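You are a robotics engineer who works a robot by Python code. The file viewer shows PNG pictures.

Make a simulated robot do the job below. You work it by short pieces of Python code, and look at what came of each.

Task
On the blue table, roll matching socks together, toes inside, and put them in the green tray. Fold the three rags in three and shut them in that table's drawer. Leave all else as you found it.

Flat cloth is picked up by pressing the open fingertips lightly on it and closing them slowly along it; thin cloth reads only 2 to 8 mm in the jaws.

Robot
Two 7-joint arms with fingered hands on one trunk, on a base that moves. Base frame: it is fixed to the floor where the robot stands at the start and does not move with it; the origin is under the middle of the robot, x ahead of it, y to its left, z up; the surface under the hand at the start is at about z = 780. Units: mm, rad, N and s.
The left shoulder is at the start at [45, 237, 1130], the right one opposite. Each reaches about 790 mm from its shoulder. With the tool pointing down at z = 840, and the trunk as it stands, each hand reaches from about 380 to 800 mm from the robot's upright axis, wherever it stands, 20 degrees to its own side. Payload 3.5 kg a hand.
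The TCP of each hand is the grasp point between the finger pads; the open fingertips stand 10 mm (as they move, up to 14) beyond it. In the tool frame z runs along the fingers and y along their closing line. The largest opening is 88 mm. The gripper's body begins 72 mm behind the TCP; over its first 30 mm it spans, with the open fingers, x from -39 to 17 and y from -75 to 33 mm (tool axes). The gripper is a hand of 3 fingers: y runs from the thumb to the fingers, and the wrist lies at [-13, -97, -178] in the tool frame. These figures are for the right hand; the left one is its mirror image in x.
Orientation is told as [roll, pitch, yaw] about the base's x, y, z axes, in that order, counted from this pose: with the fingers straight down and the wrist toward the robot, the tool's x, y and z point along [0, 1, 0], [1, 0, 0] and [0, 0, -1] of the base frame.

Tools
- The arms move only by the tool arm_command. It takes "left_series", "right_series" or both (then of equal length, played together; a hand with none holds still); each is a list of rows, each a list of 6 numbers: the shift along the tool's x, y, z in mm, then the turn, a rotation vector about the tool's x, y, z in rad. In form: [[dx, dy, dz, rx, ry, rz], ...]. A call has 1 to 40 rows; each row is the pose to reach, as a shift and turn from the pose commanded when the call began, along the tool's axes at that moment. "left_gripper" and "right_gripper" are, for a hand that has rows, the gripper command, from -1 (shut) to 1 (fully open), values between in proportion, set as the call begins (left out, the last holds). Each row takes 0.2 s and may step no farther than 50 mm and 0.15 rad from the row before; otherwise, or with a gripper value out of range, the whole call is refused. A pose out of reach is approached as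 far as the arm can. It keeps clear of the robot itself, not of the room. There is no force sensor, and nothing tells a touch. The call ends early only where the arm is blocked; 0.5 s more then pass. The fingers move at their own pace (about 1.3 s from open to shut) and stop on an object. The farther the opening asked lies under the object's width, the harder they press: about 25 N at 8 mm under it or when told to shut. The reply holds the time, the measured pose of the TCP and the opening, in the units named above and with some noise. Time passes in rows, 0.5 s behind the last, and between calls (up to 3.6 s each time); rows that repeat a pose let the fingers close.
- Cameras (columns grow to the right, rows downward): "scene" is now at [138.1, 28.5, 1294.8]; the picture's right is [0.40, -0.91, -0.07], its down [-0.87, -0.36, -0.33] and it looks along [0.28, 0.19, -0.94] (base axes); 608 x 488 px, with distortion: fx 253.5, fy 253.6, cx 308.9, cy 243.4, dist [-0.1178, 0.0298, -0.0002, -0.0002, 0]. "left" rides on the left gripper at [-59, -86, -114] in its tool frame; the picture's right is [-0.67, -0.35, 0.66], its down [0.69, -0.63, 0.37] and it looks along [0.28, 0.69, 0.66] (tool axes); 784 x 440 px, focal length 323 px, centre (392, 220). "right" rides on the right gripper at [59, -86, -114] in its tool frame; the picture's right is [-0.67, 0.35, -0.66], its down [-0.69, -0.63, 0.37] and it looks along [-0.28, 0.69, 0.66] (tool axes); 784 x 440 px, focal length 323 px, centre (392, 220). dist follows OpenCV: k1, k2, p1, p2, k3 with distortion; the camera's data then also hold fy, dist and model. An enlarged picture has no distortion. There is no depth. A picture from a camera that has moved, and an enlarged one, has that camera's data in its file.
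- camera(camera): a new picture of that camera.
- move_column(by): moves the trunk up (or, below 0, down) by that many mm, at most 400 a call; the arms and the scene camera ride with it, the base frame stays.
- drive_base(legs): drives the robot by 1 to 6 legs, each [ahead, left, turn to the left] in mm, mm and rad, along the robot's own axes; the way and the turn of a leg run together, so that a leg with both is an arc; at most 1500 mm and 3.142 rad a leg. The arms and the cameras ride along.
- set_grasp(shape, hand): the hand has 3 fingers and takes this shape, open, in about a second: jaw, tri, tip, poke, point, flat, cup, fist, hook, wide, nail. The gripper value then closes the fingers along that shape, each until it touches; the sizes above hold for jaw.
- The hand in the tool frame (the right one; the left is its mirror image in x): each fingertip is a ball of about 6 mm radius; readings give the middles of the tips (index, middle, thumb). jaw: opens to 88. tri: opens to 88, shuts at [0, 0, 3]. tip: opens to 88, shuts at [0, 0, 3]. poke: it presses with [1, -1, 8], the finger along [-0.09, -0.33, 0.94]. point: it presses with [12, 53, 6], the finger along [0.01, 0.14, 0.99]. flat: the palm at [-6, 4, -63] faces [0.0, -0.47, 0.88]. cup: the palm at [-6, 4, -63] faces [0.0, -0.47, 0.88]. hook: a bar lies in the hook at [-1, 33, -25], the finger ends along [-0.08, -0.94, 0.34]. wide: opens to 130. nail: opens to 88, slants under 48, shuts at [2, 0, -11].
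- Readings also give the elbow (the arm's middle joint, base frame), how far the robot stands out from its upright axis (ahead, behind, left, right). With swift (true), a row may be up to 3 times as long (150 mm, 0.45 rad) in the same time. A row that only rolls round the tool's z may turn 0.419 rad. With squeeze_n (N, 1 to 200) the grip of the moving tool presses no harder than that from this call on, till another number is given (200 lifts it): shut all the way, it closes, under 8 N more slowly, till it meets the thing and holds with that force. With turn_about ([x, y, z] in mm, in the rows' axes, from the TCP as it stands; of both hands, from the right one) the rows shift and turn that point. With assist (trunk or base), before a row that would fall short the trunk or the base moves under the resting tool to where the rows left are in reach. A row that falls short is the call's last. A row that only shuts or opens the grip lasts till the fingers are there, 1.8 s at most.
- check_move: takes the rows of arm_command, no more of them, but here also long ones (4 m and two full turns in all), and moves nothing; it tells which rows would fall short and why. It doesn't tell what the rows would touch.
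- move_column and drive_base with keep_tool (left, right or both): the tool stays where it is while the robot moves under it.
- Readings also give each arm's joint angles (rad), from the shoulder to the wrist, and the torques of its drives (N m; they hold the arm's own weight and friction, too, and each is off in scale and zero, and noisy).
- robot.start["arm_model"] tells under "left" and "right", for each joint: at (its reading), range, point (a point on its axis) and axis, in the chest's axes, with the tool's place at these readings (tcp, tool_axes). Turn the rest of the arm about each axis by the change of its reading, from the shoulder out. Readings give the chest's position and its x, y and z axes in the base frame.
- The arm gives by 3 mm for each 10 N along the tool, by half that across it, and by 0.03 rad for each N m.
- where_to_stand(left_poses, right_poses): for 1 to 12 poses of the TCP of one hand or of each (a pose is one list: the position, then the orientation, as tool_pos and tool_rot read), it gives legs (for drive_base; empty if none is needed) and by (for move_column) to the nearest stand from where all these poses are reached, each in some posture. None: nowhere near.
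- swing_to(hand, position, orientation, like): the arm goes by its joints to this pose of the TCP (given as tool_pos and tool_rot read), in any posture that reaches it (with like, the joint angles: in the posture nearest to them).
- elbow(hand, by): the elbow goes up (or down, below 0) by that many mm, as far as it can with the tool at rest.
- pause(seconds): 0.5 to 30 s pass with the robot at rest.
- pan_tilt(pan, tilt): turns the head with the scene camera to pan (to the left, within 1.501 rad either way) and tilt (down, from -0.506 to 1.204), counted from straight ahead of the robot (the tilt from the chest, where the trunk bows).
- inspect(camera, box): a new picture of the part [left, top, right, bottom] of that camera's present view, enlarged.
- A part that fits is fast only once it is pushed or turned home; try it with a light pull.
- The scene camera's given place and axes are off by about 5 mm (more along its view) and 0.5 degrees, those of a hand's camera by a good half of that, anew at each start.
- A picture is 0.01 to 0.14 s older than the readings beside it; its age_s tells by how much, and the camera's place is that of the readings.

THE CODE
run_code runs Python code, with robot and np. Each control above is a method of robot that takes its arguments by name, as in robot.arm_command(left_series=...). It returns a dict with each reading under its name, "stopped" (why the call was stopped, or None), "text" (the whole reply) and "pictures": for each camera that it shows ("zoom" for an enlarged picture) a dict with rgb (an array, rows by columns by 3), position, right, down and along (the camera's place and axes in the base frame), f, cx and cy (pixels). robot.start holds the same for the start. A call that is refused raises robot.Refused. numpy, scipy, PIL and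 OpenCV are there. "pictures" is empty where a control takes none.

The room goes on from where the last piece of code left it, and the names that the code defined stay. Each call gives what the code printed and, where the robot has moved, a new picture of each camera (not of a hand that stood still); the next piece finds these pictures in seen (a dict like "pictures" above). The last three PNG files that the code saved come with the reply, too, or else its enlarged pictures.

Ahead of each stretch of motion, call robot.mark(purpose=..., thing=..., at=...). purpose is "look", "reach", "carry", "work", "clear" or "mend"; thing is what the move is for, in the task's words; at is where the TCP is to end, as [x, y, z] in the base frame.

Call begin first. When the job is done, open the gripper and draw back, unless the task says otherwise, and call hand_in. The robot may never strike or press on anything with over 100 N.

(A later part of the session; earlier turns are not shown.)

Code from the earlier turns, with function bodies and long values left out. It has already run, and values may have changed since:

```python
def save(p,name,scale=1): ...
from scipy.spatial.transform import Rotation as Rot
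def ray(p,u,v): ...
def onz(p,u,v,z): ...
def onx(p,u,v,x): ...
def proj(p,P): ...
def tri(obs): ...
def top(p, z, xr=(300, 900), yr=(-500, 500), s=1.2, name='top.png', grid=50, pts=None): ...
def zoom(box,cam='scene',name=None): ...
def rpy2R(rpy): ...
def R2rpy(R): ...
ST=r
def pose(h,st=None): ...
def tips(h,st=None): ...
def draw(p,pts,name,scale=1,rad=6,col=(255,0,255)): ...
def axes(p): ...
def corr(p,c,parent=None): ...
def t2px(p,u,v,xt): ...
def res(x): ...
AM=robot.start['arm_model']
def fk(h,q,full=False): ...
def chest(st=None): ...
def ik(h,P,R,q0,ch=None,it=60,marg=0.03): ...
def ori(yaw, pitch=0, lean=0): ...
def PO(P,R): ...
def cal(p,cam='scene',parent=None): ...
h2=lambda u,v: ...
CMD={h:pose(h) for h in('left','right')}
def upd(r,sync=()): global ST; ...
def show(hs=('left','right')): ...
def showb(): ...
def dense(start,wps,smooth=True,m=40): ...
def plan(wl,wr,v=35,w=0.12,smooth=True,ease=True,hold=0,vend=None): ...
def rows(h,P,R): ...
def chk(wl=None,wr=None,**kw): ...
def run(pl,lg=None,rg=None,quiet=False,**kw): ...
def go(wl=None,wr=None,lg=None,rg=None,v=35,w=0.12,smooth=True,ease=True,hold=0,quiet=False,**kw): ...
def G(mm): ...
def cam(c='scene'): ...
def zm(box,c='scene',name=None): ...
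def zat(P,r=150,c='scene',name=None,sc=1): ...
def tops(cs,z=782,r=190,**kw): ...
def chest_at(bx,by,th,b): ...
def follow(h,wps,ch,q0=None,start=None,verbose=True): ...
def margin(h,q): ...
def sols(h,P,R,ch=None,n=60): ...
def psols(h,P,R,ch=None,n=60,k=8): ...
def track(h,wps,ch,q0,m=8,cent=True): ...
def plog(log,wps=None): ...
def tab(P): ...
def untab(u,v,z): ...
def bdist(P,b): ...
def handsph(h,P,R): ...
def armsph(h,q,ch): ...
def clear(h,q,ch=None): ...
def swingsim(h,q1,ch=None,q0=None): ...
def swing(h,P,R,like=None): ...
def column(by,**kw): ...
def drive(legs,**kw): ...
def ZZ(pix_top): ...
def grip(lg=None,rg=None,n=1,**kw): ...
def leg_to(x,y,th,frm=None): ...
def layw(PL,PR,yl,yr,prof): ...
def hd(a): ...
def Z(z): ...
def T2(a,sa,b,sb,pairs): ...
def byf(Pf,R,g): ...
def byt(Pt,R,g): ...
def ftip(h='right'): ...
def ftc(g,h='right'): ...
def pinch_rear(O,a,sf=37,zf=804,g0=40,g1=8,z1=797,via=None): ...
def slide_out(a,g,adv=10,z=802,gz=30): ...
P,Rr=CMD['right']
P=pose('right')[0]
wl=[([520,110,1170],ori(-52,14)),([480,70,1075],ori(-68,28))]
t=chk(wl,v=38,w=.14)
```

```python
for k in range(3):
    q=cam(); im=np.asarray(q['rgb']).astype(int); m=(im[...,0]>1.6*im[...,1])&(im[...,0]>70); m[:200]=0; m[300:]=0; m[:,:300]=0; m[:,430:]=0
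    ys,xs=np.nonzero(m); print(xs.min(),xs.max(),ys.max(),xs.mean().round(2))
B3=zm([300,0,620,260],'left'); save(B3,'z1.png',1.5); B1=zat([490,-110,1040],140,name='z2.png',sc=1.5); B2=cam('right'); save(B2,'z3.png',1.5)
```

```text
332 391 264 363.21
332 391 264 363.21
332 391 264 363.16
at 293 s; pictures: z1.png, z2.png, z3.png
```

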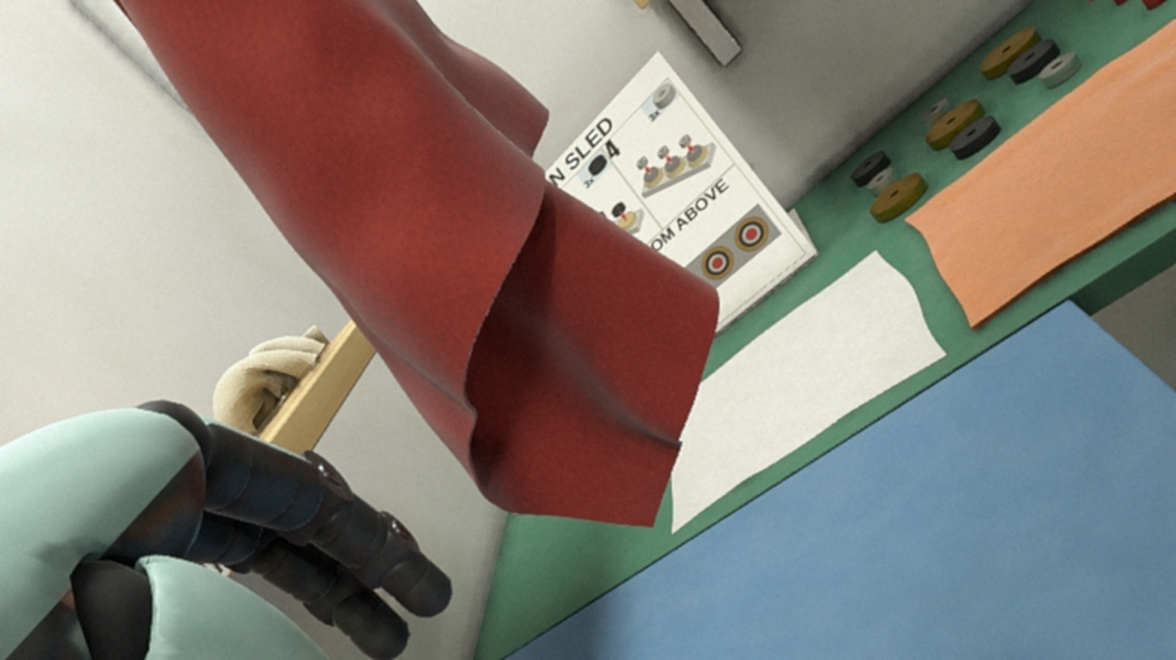

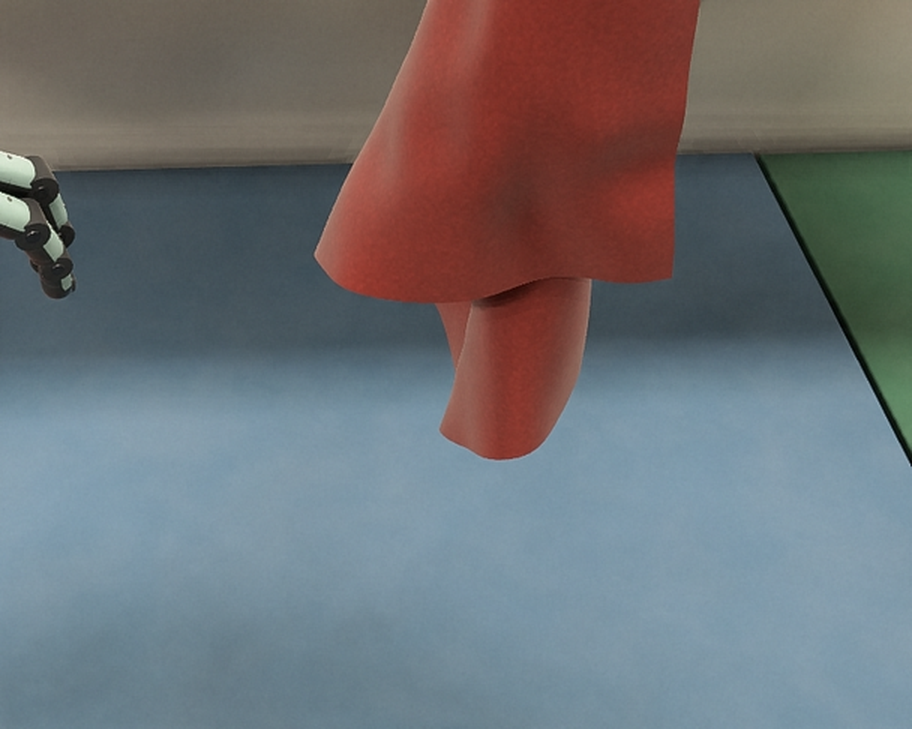

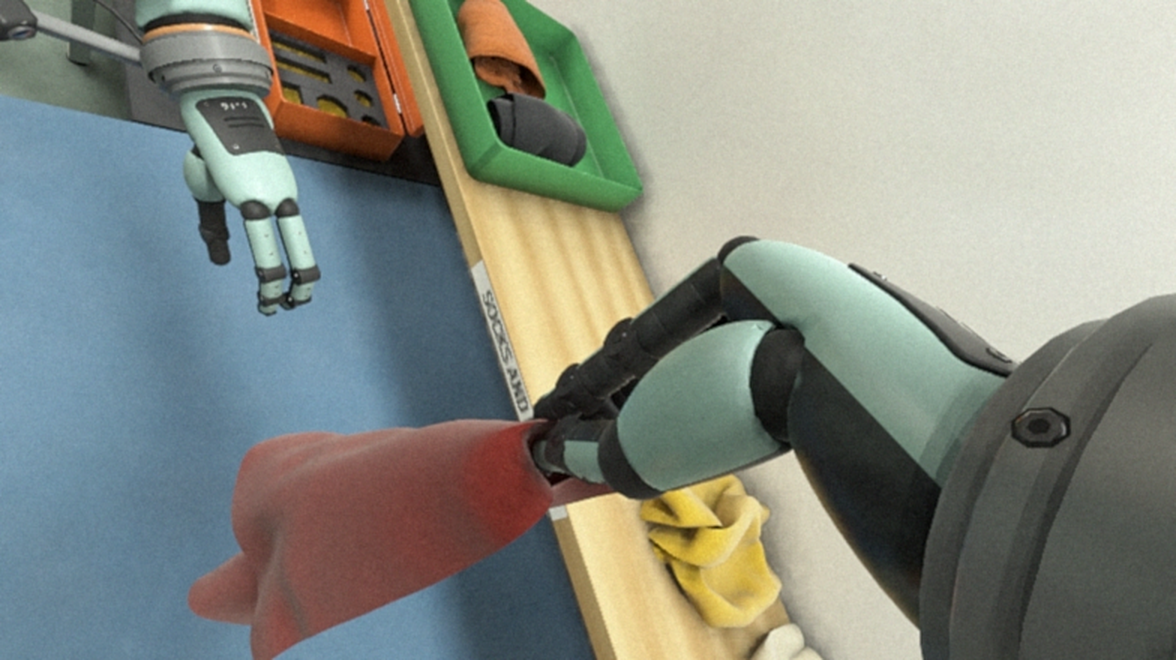

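```python
s=1.5
print('C',tri([(B1,672/s,278/s),(B3,549/s,111/s),(B2,258/s,662/s)]))
print('kink',tri([(B1,441/s,432/s),(B3,680/s,444/s)]))
print('tip',tri([(B1,458/s,372/s),(B3,654/s,526/s)]))
print('low',tri([(B1,505/s,459/s),(B3,719/s,300/s),(B2,190/s,600/s)]))
print('leftfold',tri([(B1,315/s,257/s),(B3,470/s,410/s)]))
print('hem',tri([(B1,470/s,302/s),(B3,545/s,185/s)]))
```

```text
C (array([ 450.9, -165. , 1124.5]), [2.9, 0.1, 3.0])
kink (array([ 481.2, -109.5, 1011.7]), [1.3, 1.3])
tip (array([ 526.1, -125.6,  986.1]), [7.2, 7.2])
low (array([ 442.5, -124.8, 1041.1]), [0.9, 0.7, 0.3])
leftfold (array([ 500.7,  -55.3, 1087.2]), [0.4, 0.4])
hem (array([ 451.6, -102.7, 1112.7]), [0.9, 0.9])
at 293 s; pictures: none, as the robot has not moved
```

```python
import inspect as _i
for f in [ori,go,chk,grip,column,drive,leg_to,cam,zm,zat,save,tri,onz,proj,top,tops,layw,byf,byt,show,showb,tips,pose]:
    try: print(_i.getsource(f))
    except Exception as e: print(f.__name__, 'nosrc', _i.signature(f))
show(); showb()
ps=cam('scene'); pl=cam('left'); pr=cam('right')
save(ps,'s',2); save(pl,'l',1.5); save(pr,'r',1.5)
```

```text
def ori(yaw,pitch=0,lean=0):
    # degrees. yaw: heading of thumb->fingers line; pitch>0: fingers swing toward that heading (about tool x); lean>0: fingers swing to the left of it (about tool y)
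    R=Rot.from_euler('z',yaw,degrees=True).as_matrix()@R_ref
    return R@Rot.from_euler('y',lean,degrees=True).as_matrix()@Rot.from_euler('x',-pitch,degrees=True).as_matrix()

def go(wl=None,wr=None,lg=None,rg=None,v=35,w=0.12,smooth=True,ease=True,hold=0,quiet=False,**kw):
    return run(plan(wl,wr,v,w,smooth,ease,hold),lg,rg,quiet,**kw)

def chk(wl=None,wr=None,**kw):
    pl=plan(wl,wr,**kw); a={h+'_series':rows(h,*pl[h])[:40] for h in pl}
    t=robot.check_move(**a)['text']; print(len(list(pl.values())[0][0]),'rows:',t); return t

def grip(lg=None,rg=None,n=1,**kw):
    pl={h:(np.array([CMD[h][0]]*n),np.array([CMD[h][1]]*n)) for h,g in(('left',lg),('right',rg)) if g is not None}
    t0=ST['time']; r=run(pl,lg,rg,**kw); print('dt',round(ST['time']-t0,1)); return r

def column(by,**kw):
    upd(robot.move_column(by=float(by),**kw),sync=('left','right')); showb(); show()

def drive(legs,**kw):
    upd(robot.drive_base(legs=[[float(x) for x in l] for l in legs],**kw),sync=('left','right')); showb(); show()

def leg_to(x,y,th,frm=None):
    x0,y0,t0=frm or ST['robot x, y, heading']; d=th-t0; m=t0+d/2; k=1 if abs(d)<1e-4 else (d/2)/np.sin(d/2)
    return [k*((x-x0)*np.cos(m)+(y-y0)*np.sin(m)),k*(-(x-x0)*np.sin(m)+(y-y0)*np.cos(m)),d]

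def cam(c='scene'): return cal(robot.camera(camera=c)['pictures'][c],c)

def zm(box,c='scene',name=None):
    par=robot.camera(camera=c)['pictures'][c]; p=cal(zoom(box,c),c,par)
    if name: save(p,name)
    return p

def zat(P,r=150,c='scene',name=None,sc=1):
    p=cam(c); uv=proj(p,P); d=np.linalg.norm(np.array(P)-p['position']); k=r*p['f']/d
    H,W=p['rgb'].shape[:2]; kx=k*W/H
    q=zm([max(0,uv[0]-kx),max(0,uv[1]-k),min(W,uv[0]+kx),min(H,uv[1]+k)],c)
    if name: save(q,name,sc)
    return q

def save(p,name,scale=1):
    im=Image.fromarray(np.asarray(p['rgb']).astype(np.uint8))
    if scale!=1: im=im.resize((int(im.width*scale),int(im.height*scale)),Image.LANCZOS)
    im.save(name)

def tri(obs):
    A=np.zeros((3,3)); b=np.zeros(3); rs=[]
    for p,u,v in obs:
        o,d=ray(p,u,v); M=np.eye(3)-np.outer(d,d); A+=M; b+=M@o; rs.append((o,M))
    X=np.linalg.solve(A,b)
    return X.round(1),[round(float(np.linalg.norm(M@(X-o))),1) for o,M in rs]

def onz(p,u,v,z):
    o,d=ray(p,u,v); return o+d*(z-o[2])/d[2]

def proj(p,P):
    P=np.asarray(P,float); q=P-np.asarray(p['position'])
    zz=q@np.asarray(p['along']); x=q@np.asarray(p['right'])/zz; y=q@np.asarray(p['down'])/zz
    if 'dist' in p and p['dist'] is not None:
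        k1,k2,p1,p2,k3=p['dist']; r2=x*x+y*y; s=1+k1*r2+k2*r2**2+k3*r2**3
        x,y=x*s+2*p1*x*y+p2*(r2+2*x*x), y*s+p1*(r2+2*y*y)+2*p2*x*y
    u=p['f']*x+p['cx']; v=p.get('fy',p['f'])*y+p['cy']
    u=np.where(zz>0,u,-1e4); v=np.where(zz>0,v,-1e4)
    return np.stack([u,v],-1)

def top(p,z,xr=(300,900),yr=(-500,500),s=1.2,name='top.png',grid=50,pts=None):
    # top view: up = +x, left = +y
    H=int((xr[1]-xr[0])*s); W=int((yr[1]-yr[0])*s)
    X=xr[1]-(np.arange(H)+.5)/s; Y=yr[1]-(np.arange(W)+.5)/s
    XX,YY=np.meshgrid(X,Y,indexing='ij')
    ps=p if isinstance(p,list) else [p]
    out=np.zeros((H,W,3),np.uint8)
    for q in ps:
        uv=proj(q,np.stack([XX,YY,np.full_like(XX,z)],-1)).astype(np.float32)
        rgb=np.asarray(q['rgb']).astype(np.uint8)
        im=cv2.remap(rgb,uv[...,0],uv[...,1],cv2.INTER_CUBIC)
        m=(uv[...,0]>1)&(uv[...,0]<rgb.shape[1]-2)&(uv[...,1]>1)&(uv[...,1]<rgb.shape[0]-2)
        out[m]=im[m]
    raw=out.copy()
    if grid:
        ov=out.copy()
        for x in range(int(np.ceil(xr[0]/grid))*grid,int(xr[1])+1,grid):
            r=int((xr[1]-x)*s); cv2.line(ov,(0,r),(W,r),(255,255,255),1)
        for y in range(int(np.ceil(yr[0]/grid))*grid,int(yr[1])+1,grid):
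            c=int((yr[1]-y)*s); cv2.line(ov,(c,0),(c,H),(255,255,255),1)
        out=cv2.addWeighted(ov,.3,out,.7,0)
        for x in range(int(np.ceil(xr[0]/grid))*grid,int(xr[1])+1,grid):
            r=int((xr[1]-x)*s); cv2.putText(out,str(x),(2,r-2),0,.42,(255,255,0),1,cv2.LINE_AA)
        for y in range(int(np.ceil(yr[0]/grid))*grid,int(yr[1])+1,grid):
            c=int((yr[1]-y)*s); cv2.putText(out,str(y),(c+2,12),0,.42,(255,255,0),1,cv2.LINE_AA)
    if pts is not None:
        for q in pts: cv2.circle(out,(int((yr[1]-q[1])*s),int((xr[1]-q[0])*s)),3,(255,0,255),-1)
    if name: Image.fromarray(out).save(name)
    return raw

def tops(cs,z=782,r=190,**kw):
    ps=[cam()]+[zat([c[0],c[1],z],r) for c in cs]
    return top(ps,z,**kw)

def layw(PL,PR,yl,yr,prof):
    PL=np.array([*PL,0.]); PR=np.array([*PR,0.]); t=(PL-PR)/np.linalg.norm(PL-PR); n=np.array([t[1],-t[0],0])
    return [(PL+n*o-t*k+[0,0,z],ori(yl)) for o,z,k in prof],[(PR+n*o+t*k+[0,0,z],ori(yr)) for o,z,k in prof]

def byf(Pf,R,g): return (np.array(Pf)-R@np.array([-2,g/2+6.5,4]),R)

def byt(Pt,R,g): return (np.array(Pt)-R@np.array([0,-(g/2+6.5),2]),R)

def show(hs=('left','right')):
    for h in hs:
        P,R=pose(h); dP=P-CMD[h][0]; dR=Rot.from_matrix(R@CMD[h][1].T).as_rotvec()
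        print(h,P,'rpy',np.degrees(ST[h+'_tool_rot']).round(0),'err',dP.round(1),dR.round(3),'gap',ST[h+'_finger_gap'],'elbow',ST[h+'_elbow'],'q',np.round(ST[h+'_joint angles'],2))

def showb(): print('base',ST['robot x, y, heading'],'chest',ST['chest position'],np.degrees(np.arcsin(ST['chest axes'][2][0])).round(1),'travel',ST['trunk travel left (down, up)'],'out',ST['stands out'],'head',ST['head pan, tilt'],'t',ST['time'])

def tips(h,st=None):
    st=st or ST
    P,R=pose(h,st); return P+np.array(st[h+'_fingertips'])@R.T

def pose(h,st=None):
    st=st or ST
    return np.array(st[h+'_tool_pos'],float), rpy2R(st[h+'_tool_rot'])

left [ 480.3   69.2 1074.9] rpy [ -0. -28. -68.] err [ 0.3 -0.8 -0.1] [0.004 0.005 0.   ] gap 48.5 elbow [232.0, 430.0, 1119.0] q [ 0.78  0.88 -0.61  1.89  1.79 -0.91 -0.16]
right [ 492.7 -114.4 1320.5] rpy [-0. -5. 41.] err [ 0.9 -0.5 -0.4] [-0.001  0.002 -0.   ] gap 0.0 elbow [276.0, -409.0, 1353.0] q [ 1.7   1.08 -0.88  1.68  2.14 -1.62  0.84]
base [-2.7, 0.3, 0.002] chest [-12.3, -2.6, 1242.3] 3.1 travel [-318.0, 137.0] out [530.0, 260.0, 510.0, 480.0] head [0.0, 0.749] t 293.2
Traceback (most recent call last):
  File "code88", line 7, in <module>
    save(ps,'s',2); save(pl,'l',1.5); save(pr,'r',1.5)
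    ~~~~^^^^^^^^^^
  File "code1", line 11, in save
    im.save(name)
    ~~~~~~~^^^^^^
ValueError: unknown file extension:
at 293 s; pictures: none, as the robot has not moved
```

```python
save(ps,'s.png',2); save(pl,'l.png',1.5); save(pr,'r.png',1.5)
```

```text
at 293 s; pictures: s.png, l.png, r.png
```

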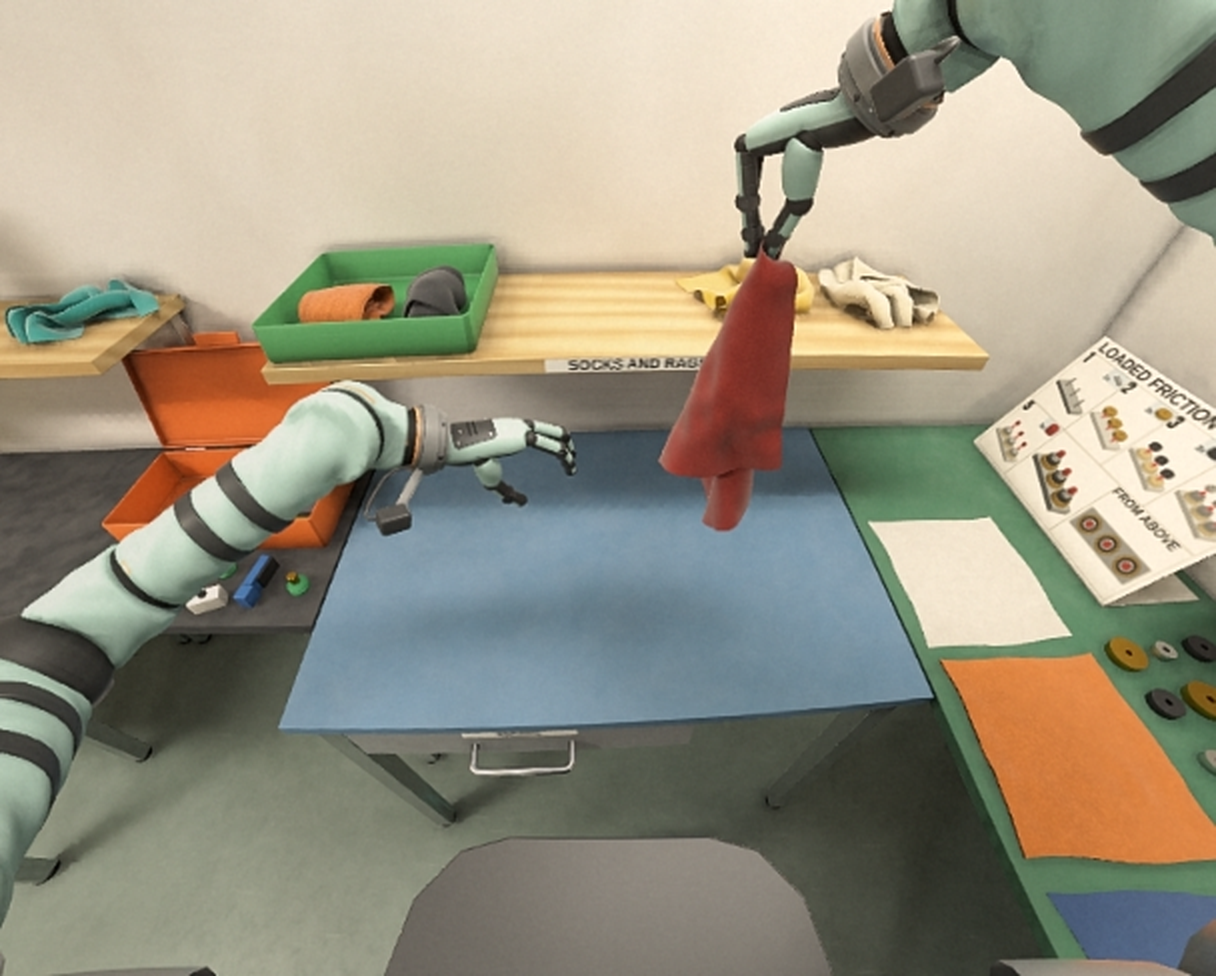

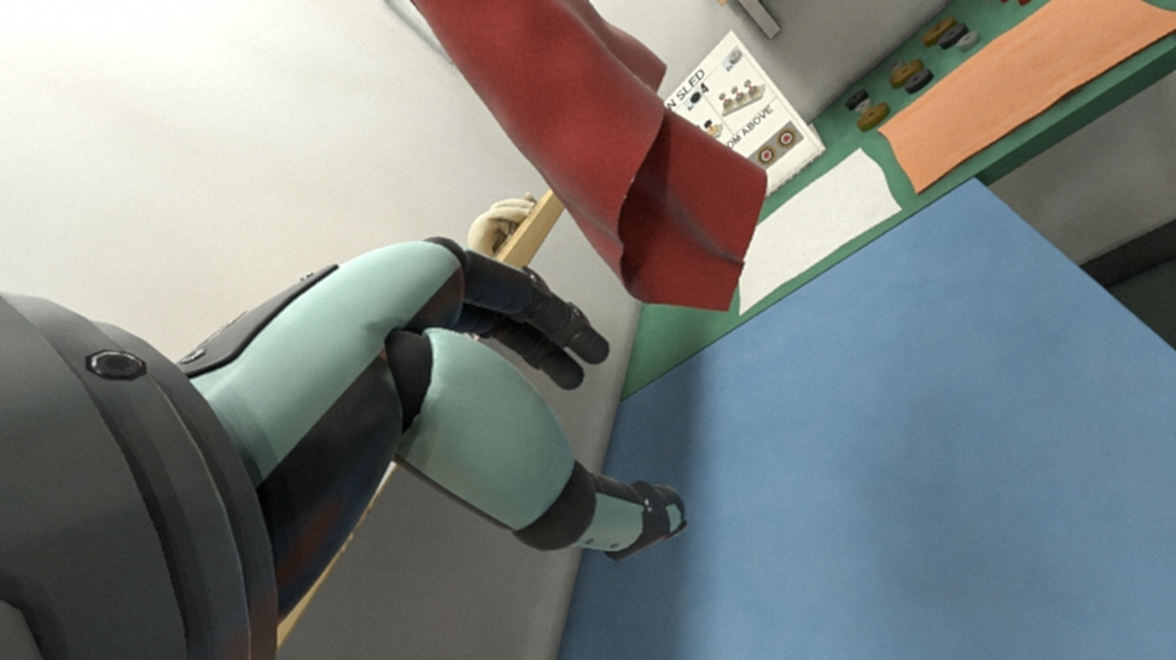

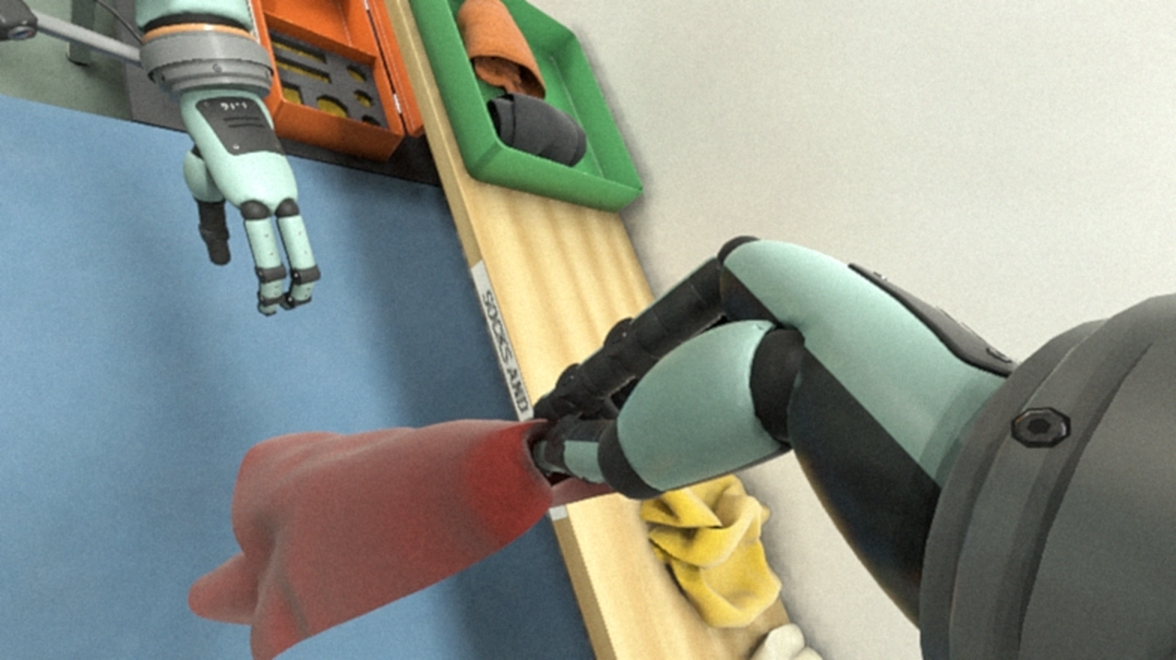

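```python
zs=zm([310,110,430,280],'scene'); save(zs,'zs.png',1.5)
zl=zm([260,0,560,230],'left'); save(zl,'zl.png',1.5)
zr=zm([100,250,420,440],'right'); save(zr,'zr.png',1.5)
print(zs['rgb'].shape,zl['rgb'].shape,zr['rgb'].shape, ps['position'],pl['position'],pr['position'])
```

```text
(486, 608, 3) (440, 784, 3) (440, 784, 3) [  98.602   -6.412 1456.5  ] [ 379.294  166.182 1138.316] [ 384.075 -132.459 1426.95 ]
at 293 s; pictures: zs.png, zl.png, zr.png
```

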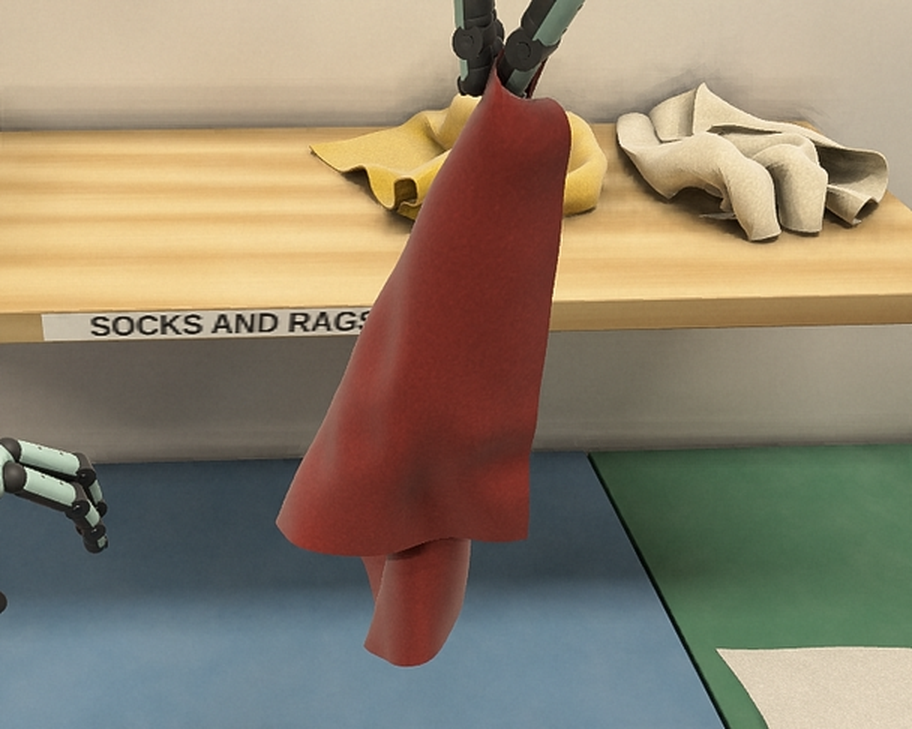

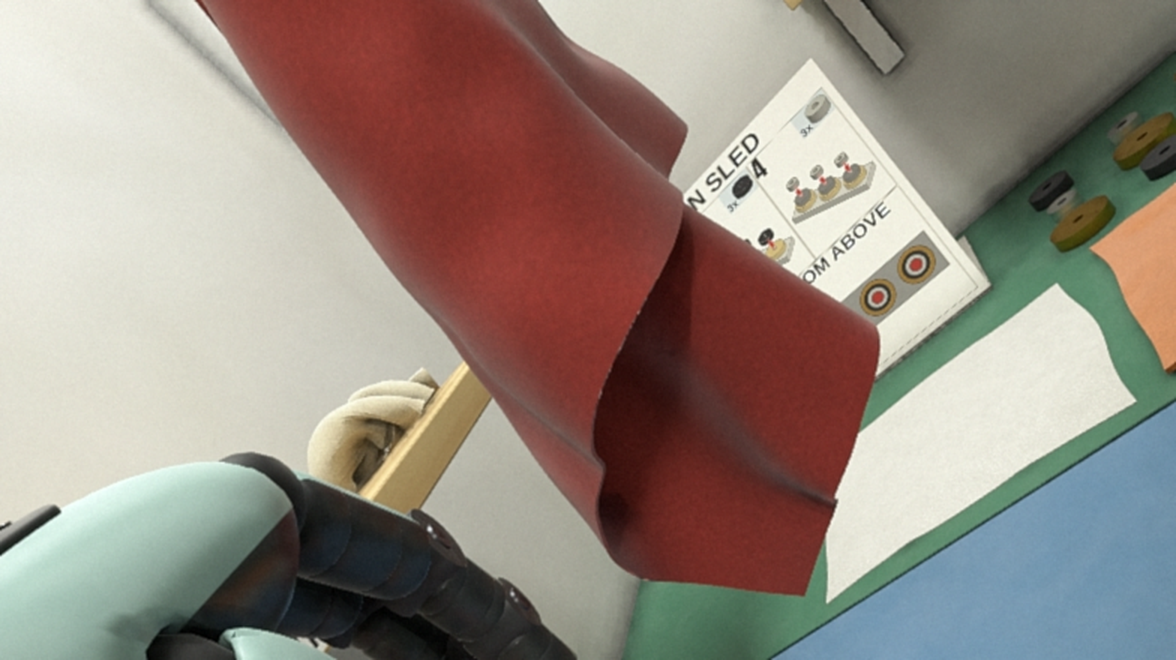

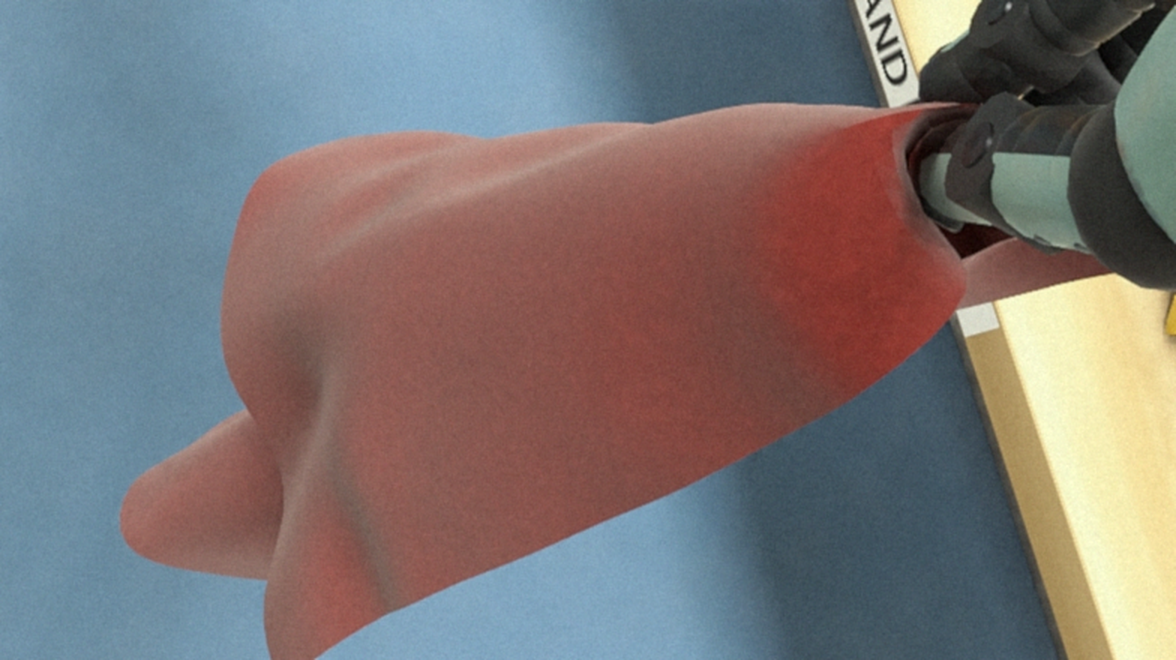

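```python
qR=np.array(ST['right_joint angles']); qL=np.array(ST['left_joint angles'])
print(np.array(AM['right']['range']).round(2).tolist()); print(np.array(AM['left']['range']).round(2).tolist())
ch0=chest()
PR0=pose('right')[0]; C0=np.array([451,-165,1124.5])
for rho in (60,80,100):
  for PRn in ([520,-120,1230],[540,-180,1230],[500,-200,1260],[560,-120,1230]):
    lg_=track('right',[(np.array(PRn,float),ori(41-rho,5))],ch0,qR,m=20)[-1]
    Rz=Rot.from_euler('z',-rho,degrees=True).as_matrix(); Cn=np.array(PRn)+Rz@(C0-PR0)
    out=[]
    for ln in (45,70):
        l2=track('left',[(Cn,ori(-rho,0,ln))],ch0,qL,m=20)[-1]; out.append((ln,round(l2[0]),round(l2[2],2),l2[3].round(1).tolist()))
    print(rho,PRn,'R',round(lg_[0]),round(lg_[2],2),lg_[3].round(1),'C',Cn.round(),out)
```

```text
[[-1.15, 2.97], [-0.4, 2.57], [-2.57, 2.57], [0.03, 2.51], [-2.86, 2.86], [-2.86, 2.86], [-3.0, 3.0]]
[[-1.15, 2.97], [-0.4, 2.57], [-2.57, 2.57], [0.03, 2.51], [-2.86, 2.86], [-2.86, 2.86], [-3.0, 3.0]]
60 [520, -120, 1230] R 0 0.73 [ 1.9  0.9 -1.4  1.8  1.9 -1.9  2.2] C [ 455. -109. 1034.] [(45, 0, 0.56, [1.2, 0.2, -1.1, 1.8, 0.8, -1.9, 0.9]), (70, 0, 0.45, [1.0, 0.0, -1.3, 1.7, 0.3, -2.0, 0.7])]
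60 [540, -180, 1230] R 0 0.74 [ 1.8  1.1 -1.3  1.8  1.8 -1.9  2. ] C [ 475. -169. 1034.] [(45, 0, 0.39, [1.3, -0.0, -1.2, 1.4, 0.7, -1.7, 0.8]), (70, 0, 0.28, [1.2, -0.1, -1.3, 1.4, 0.3, -1.8, 0.7])]
60 [500, -200, 1260] R 0 0.61 [ 1.9  1.2 -1.3  1.9  1.9 -1.9  2.1] C [ 435. -189. 1064.] [(45, 0, 0.35, [1.4, -0.1, -1.2, 1.5, 0.9, -1.9, 1.0]), (70, 0, 0.22, [1.3, -0.2, -1.3, 1.4, 0.5, -2.0, 0.8])]
60 [560, -120, 1230] R 0 0.91 [ 1.9  0.9 -1.4  1.6  1.8 -1.9  2.1] C [ 495. -109. 1034.] [(45, 0, 0.57, [1.2, 0.2, -1.1, 1.6, 0.7, -1.7, 0.7]), (70, 0, 0.47, [1.1, 0.1, -1.2, 1.6, 0.3, -1.8, 0.6])]
80 [520, -120, 1230] R 0 0.46 [ 2.1  0.8 -1.6  1.7  2.1 -2.   2.5] C [ 463.  -88. 1034.] [(45, 0, 0.61, [1.1, 0.4, -1.1, 1.9, 0.8, -1.5, 0.3]), (70, 0, 0.58, [0.9, 0.3, -1.1, 1.9, 0.1, -1.4, 0.2])]
80 [540, -180, 1230] R 0 0.58 [ 2.   1.  -1.6  1.7  2.  -2.   2.4] C [ 483. -148. 1034.] [(45, 0, 0.59, [1.2, 0.2, -1.1, 1.6, 0.7, -1.4, 0.3]), (70, 0, 0.52, [1.0, 0.1, -1.2, 1.7, 0.1, -1.4, 0.2])]
80 [500, -200, 1260] R 0 0.54 [ 2.1  1.1 -1.6  1.8  2.1 -2.1  2.5] C [ 443. -168. 1064.] [(45, 0, 0.55, [1.3, 0.2, -1.1, 1.7, 0.8, -1.6, 0.5]), (70, 0, 0.47, [1.1, 0.1, -1.2, 1.8, 0.3, -1.6, 0.4])]
80 [560, -120, 1230] R 0 0.58 [ 2.   0.7 -1.6  1.5  2.  -2.   2.4] C [ 503.  -88. 1034.] [(45, 0, 0.76, [1.1, 0.4, -1.0, 1.8, 0.8, -1.3, 0.2]), (70, 0, 0.68, [0.9, 0.3, -1.1, 1.8, 0.1, -1.3, 0.1])]
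100 [520, -120, 1230] R 0 0.21 [ 2.2  0.7 -1.9  1.5  2.4 -2.1  2.8] C [ 477.  -70. 1034.] [(45, 0, 0.65, [1.0, 0.5, -0.9, 1.9, 1.0, -1.1, -0.3]), (70, 0, 0.55, [0.7, 0.4, -0.9, 2.0, 0.4, -0.9, -0.5])]
100 [540, -180, 1230] R 0 0.29 [ 2.1  0.8 -1.8  1.5  2.2 -2.1  2.7] C [ 497. -130. 1034.] [(45, 0, 0.73, [1.1, 0.3, -1.0, 1.6, 1.0, -1.0, -0.3]), (70, 0, 0.68, [0.8, 0.3, -1.0, 1.7, 0.3, -0.8, -0.4])]
100 [500, -200, 1260] R 0 0.25 [ 2.3  0.9 -1.9  1.7  2.3 -2.1  2.8] C [ 457. -150. 1064.] [(45, 0, 0.71, [1.2, 0.3, -1.0, 1.8, 1.0, -1.2, -0.1]), (70, 0, 0.64, [0.9, 0.3, -1.0, 1.9, 0.3, -1.0, -0.2])]
100 [560, -120, 1230] R 0 0.31 [ 2.1  0.6 -1.8  1.2  2.3 -2.1  2.7] C [ 517.  -70. 1034.] [(45, 0, 0.81, [1.0, 0.5, -0.9, 1.7, 1.1, -1.0, -0.4]), (70, 0, 0.7, [0.8, 0.4, -0.9, 1.8, 0.5, -0.8, -0.6])]
at 293 s; pictures: none, as the robot has not moved
```

```python
wl=[(np.array([395,0,1075.]),ori(-80,0,50))]; wr=[(np.array([540,-160,1230.]),ori(-39,5))]
t=chk(wl,wr,v=25,w=.09)
if 'short' not in t:
    robot.mark(purpose='reach',thing='second corner of the red rag',at=[395,0,1075])
    go(wl,wr,lg=G(45),v=25,w=.09,hold=2)
    s1=zat([520,-150,1060],200,'scene','zs.png',1.5); l1=cam('left'); save(l1,'zl.png',1.5); r1=cam('right'); save(r1,'zr.png',1.5)
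```

```text
17 rows: every row is in reach
left fingertips at the last pose, as now bent (base frame): [[399.0, -31.0, 1070.0], [408.0, -29.0, 1080.0], [391.0, 32.0, 1074.0]]
right fingertips at the last pose, as now bent (base frame): [[544.0, -156.0, 1227.0], [534.0, -167.0, 1225.0], [532.0, -155.0, 1226.0]]
left [ 395.    -0.5 1076. ] rpy [ 50.   0. -80.] err [ 0.  -0.5  1. ] [ 0.002  0.002 -0.002] gap 44.2 elbow [288.0, 343.0, 1111.0] q [ 0.98  0.6  -1.02  2.4   0.85 -1.77  0.52]
right [ 540.7 -161.1 1230. ] rpy [ -0.  -5. -39.] err [ 0.7 -1.1  0. ] [-0.001  0.001  0.002] gap 0.0 elbow [291.0, -344.0, 1404.0] q [ 2.    0.91 -1.55  1.65  2.02 -2.06  2.46]
at 298 s; pictures: scene, right, left, zs.png, zl.png, zr.png
```

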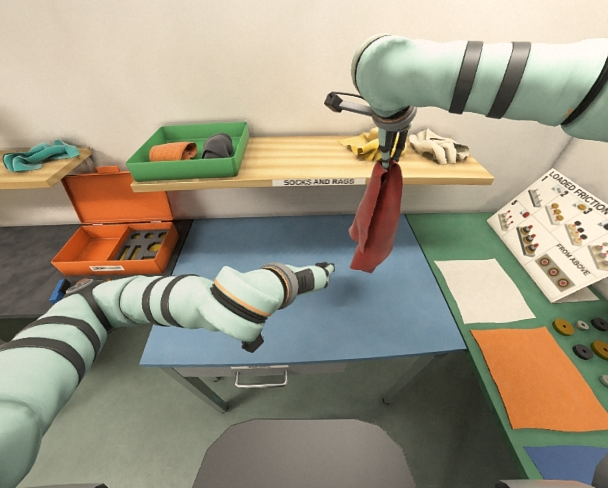

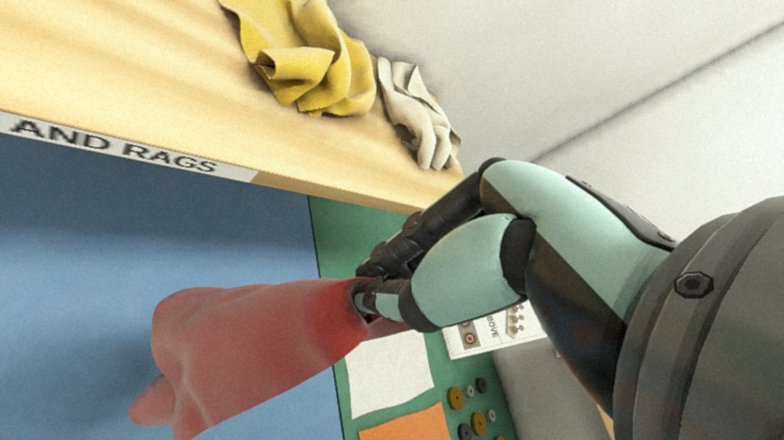

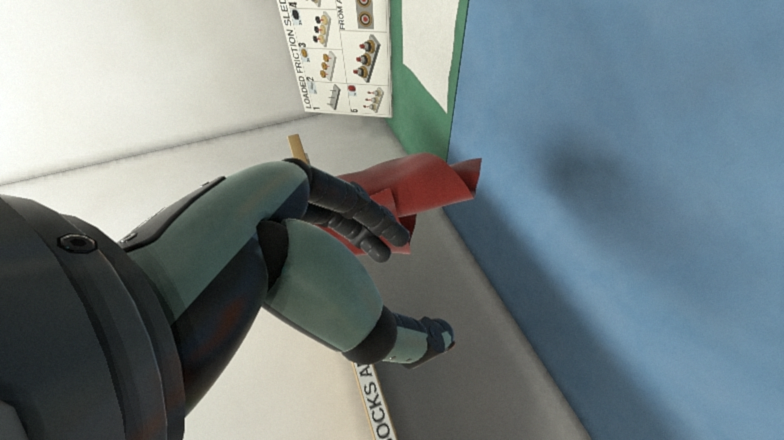

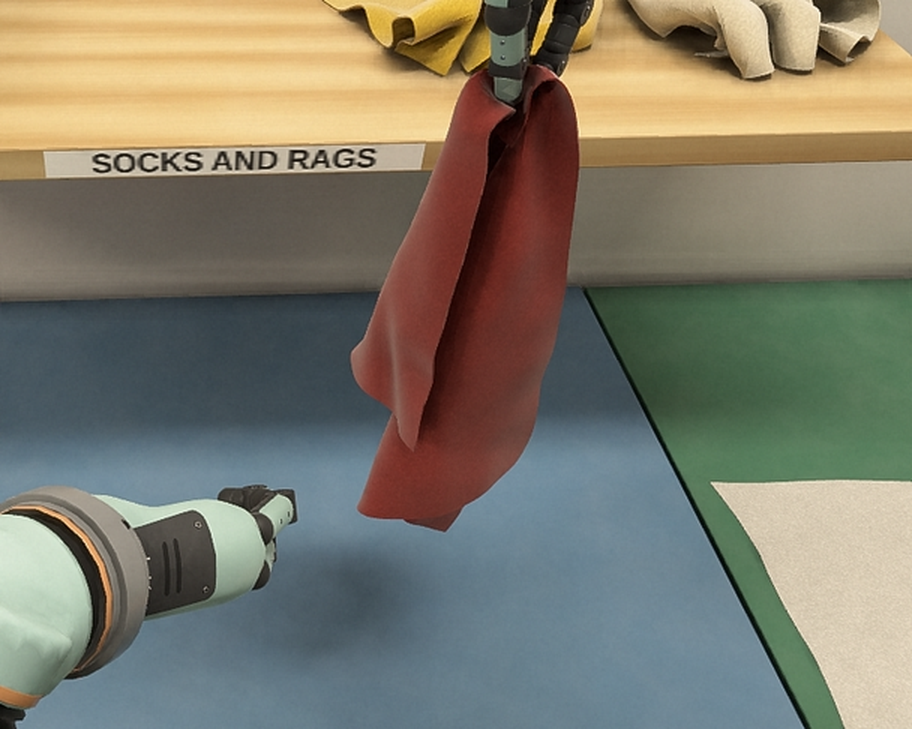

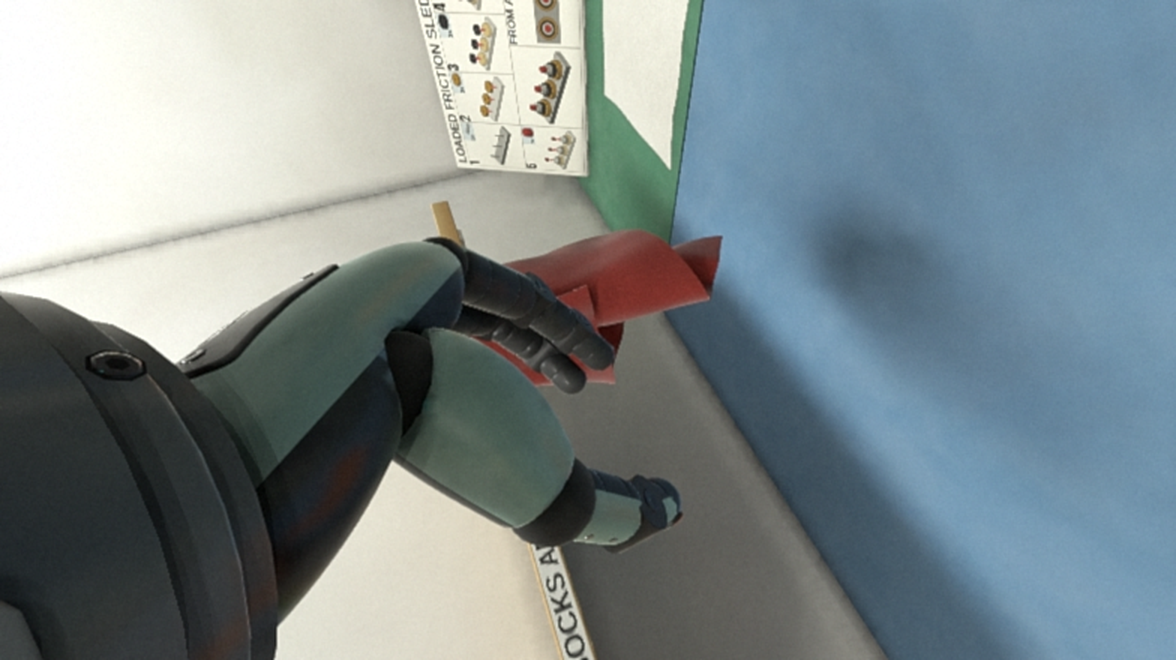

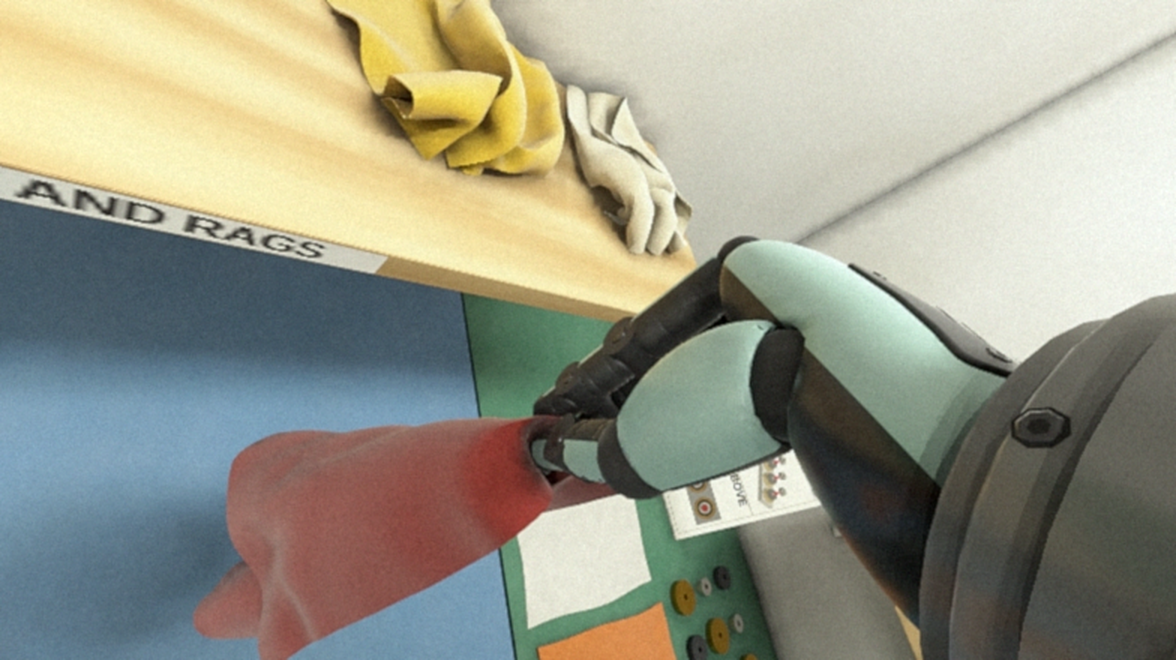

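```python
s2=zat([500,-135,1020],90,'scene','zs.png',1.5)
l2=zm([340,140,510,270],'left'); save(l2,'zl.png',1.5)
s3=zat([535,-160,1200],70,'scene','zs3.png',1.5)
print(tri([(s1,414/1.5,450/1.5),(l1,587/1.5,285/1.5)]))
print(tri([(s1,360/1.5,512/1.5),(l1,709/1.5,300/1.5)]))
print(tri([(s1,445/1.5,531/1.5),(l1,721/1.5,236/1.5)]))
```

```text
(array([ 484.8, -134.7, 1033.9]), [1.8, 1.8])
(array([ 509.9, -115.8,  950.8]), [4.5, 4.5])
(array([ 535.3, -187.5,  893.9]), [0.9, 0.9])
at 302 s; pictures: zs.png, zl.png, zs3.png
```

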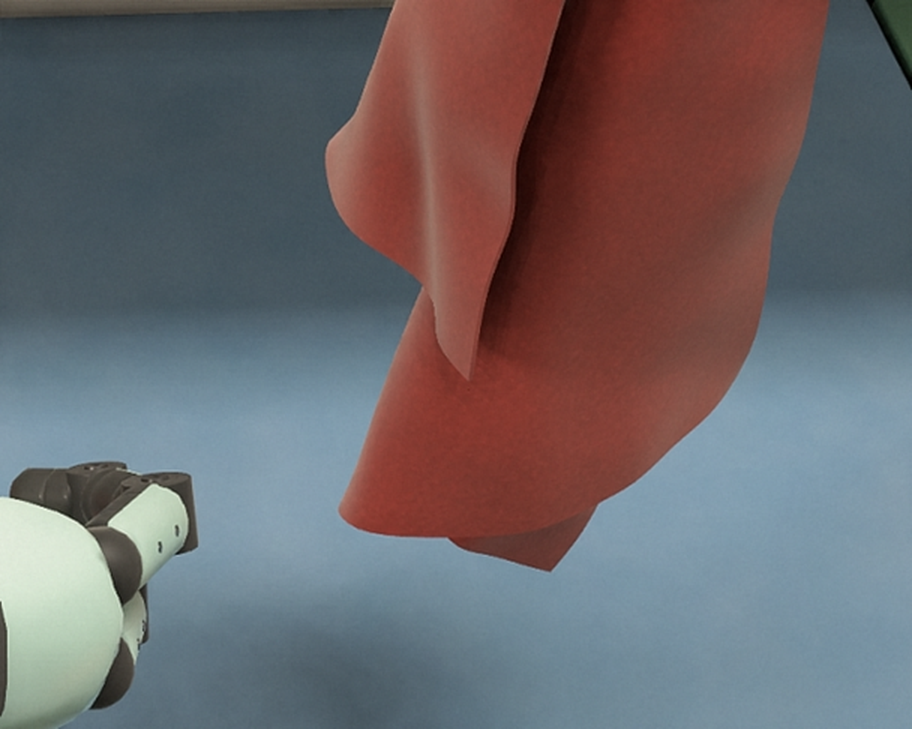

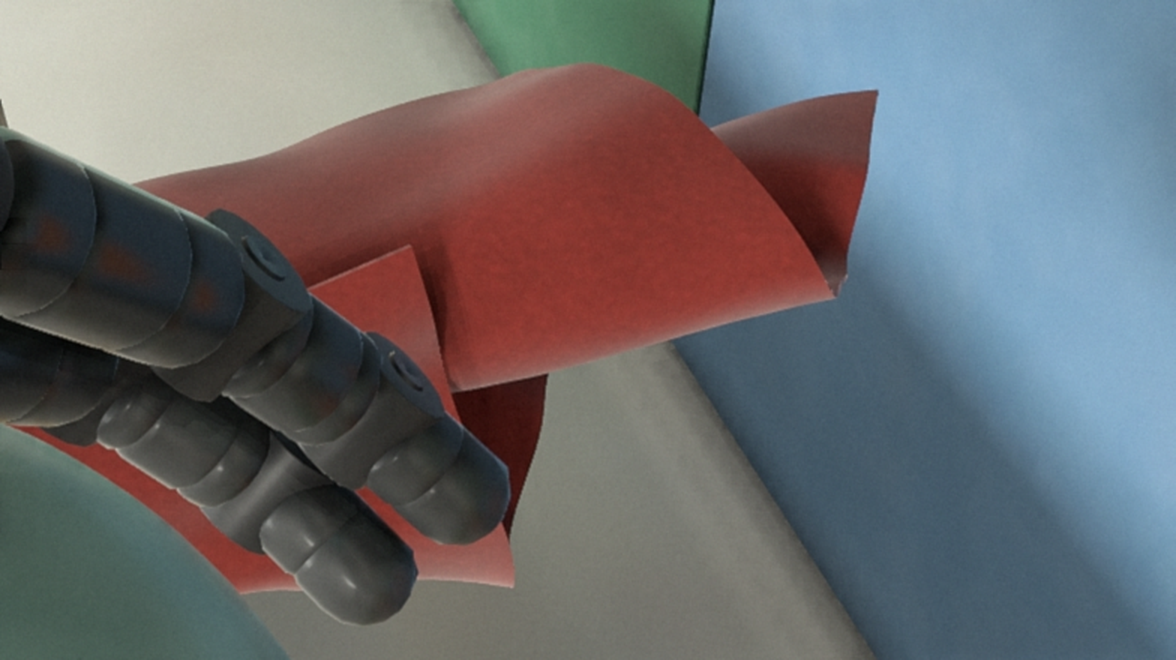

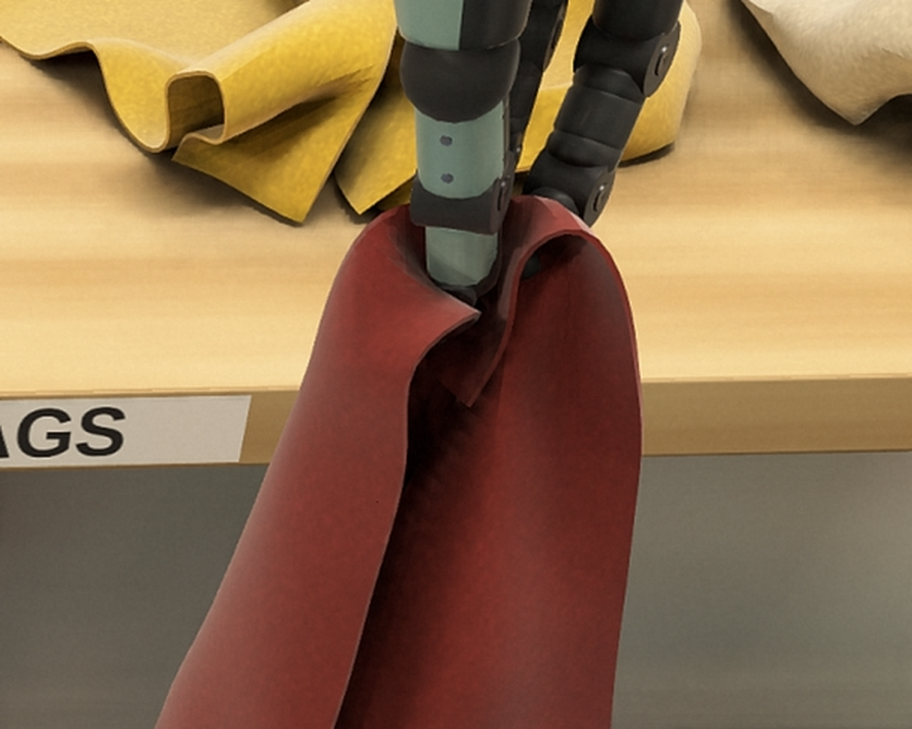

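```python
def match(pa,uv,pb,poly,sa=1.5,sb=1.5):
    poly=np.array(poly,float); pts=np.concatenate([np.linspace(a,b,30) for a,b in zip(poly[:-1],poly[1:])])
    best=min(((tri([(pa,uv[0]/sa,uv[1]/sa),(pb,q[0]/sb,q[1]/sb)]),q) for q in pts),key=lambda x:x[0][1][0])
    return best[0][0],best[0][1][0],best[1].round()
print(tri([(s2,468/1.5,380/1.5),(l2,410/1.5,246/1.5)]))
edge=[(468,380),(488,290),(513,215),(517,150),(560,30)]; hem=[(468,380),(440,345),(433,305),(420,280),(350,230),(327,170)]
for uv in [(360,267),(310,288)]: print('edge',match(l2,uv,s2,edge))
for uv in [(428,300),(440,350),(455,400),(500,530),(513,585)]: print('hem',match(l2,uv,s2,hem))
inner=[(340,512),(380,532),(450,537),(560,520),(620,490),(720,400),(755,340)]
for uv in [(833,295),(790,220),(720,135),(650,80)]: print('inner',match(l2,uv,s2,inner))
fold=[(340,512),(380,400),(422,290)]
for uv in [(660,342),(550,372),(460,390)]: print('fold',match(l2,uv,s2,fold))
```

```text
(array([ 482. , -133.4, 1035.8]), [0.8, 0.8])
edge (array([ 487.5, -135.7, 1045.2]), 0.0, array([478., 333.]))
edge (array([ 490.3, -136.5, 1055. ]), 0.0, array([487., 296.]))
hem (array([ 494.8, -129.4, 1034. ]), 0.1, array([440., 344.]))
hem (array([ 512.1, -130. , 1031.3]), 0.0, array([430., 300.]))
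hem (array([ 524.2, -125.8, 1029.6]), 0.0, array([406., 270.]))
hem (array([ 557.7, -113. , 1023.9]), 0.0, array([337., 195.]))
hem (array([ 572.8, -110.3, 1021.2]), 2.8, array([327., 170.]))
inner (array([ 513. , -116.7,  949.4]), 1.6, array([340., 512.]))
inner (array([ 497.7, -124.8,  958.3]), 0.1, array([377., 531.]))
inner (array([ 493. , -147.6,  962.9]), 0.0, array([469., 534.]))
inner (array([ 491. , -165.9,  970.2]), 0.0, array([545., 522.]))
fold (array([ 530.3, -128.7,  981.3]), 0.1, array([387., 381.]))
fold (array([ 536.3, -133.9, 1004.3]), 0.1, array([416., 305.]))
fold (array([ 521.5, -128.4, 1027.3]), 2.1, array([422., 290.]))
at 302 s; pictures: none, as the robot has not moved
```

```python
RL=ori(-82,0,55); PT=np.array([503,-133,1051.]); zt=RL[:,2]
wl=[(PT-62*zt+[0,12,-6],RL),(PT-35*zt,RL),(PT,RL)]
t=chk(wl,None,v=25)
if 'short' not in t:
    robot.mark(purpose='reach',thing='second corner of the red rag',at=PT.tolist())
    go(wl,None,lg=G(34),v=25)
    l3=zat(PT,70,'left','zl.png',1.5); s3=zat(PT,90,'scene','zs.png',1.5); print(tips('left').round())
```

```text
10 rows: every row is in reach
left fingertips at the last pose, as now bent (base frame): [[507.0, -161.0, 1045.0], [515.0, -161.0, 1057.0], [501.0, -104.0, 1050.0]]
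left [ 502.8 -133.8 1051.1] rpy [ 55.   0. -82.] err [-0.2 -0.8  0.1] [-0.     0.002 -0.002] gap 33.7 elbow [320.0, 228.0, 1131.0] q [ 1.19  0.26 -1.14  1.7   0.6  -1.33  0.31]
[[ 506. -156. 1044.]
 [ 513. -156. 1057.]
 [ 501. -109. 1050.]]
at 305 s; pictures: scene, left, zl.png, zs.png
```

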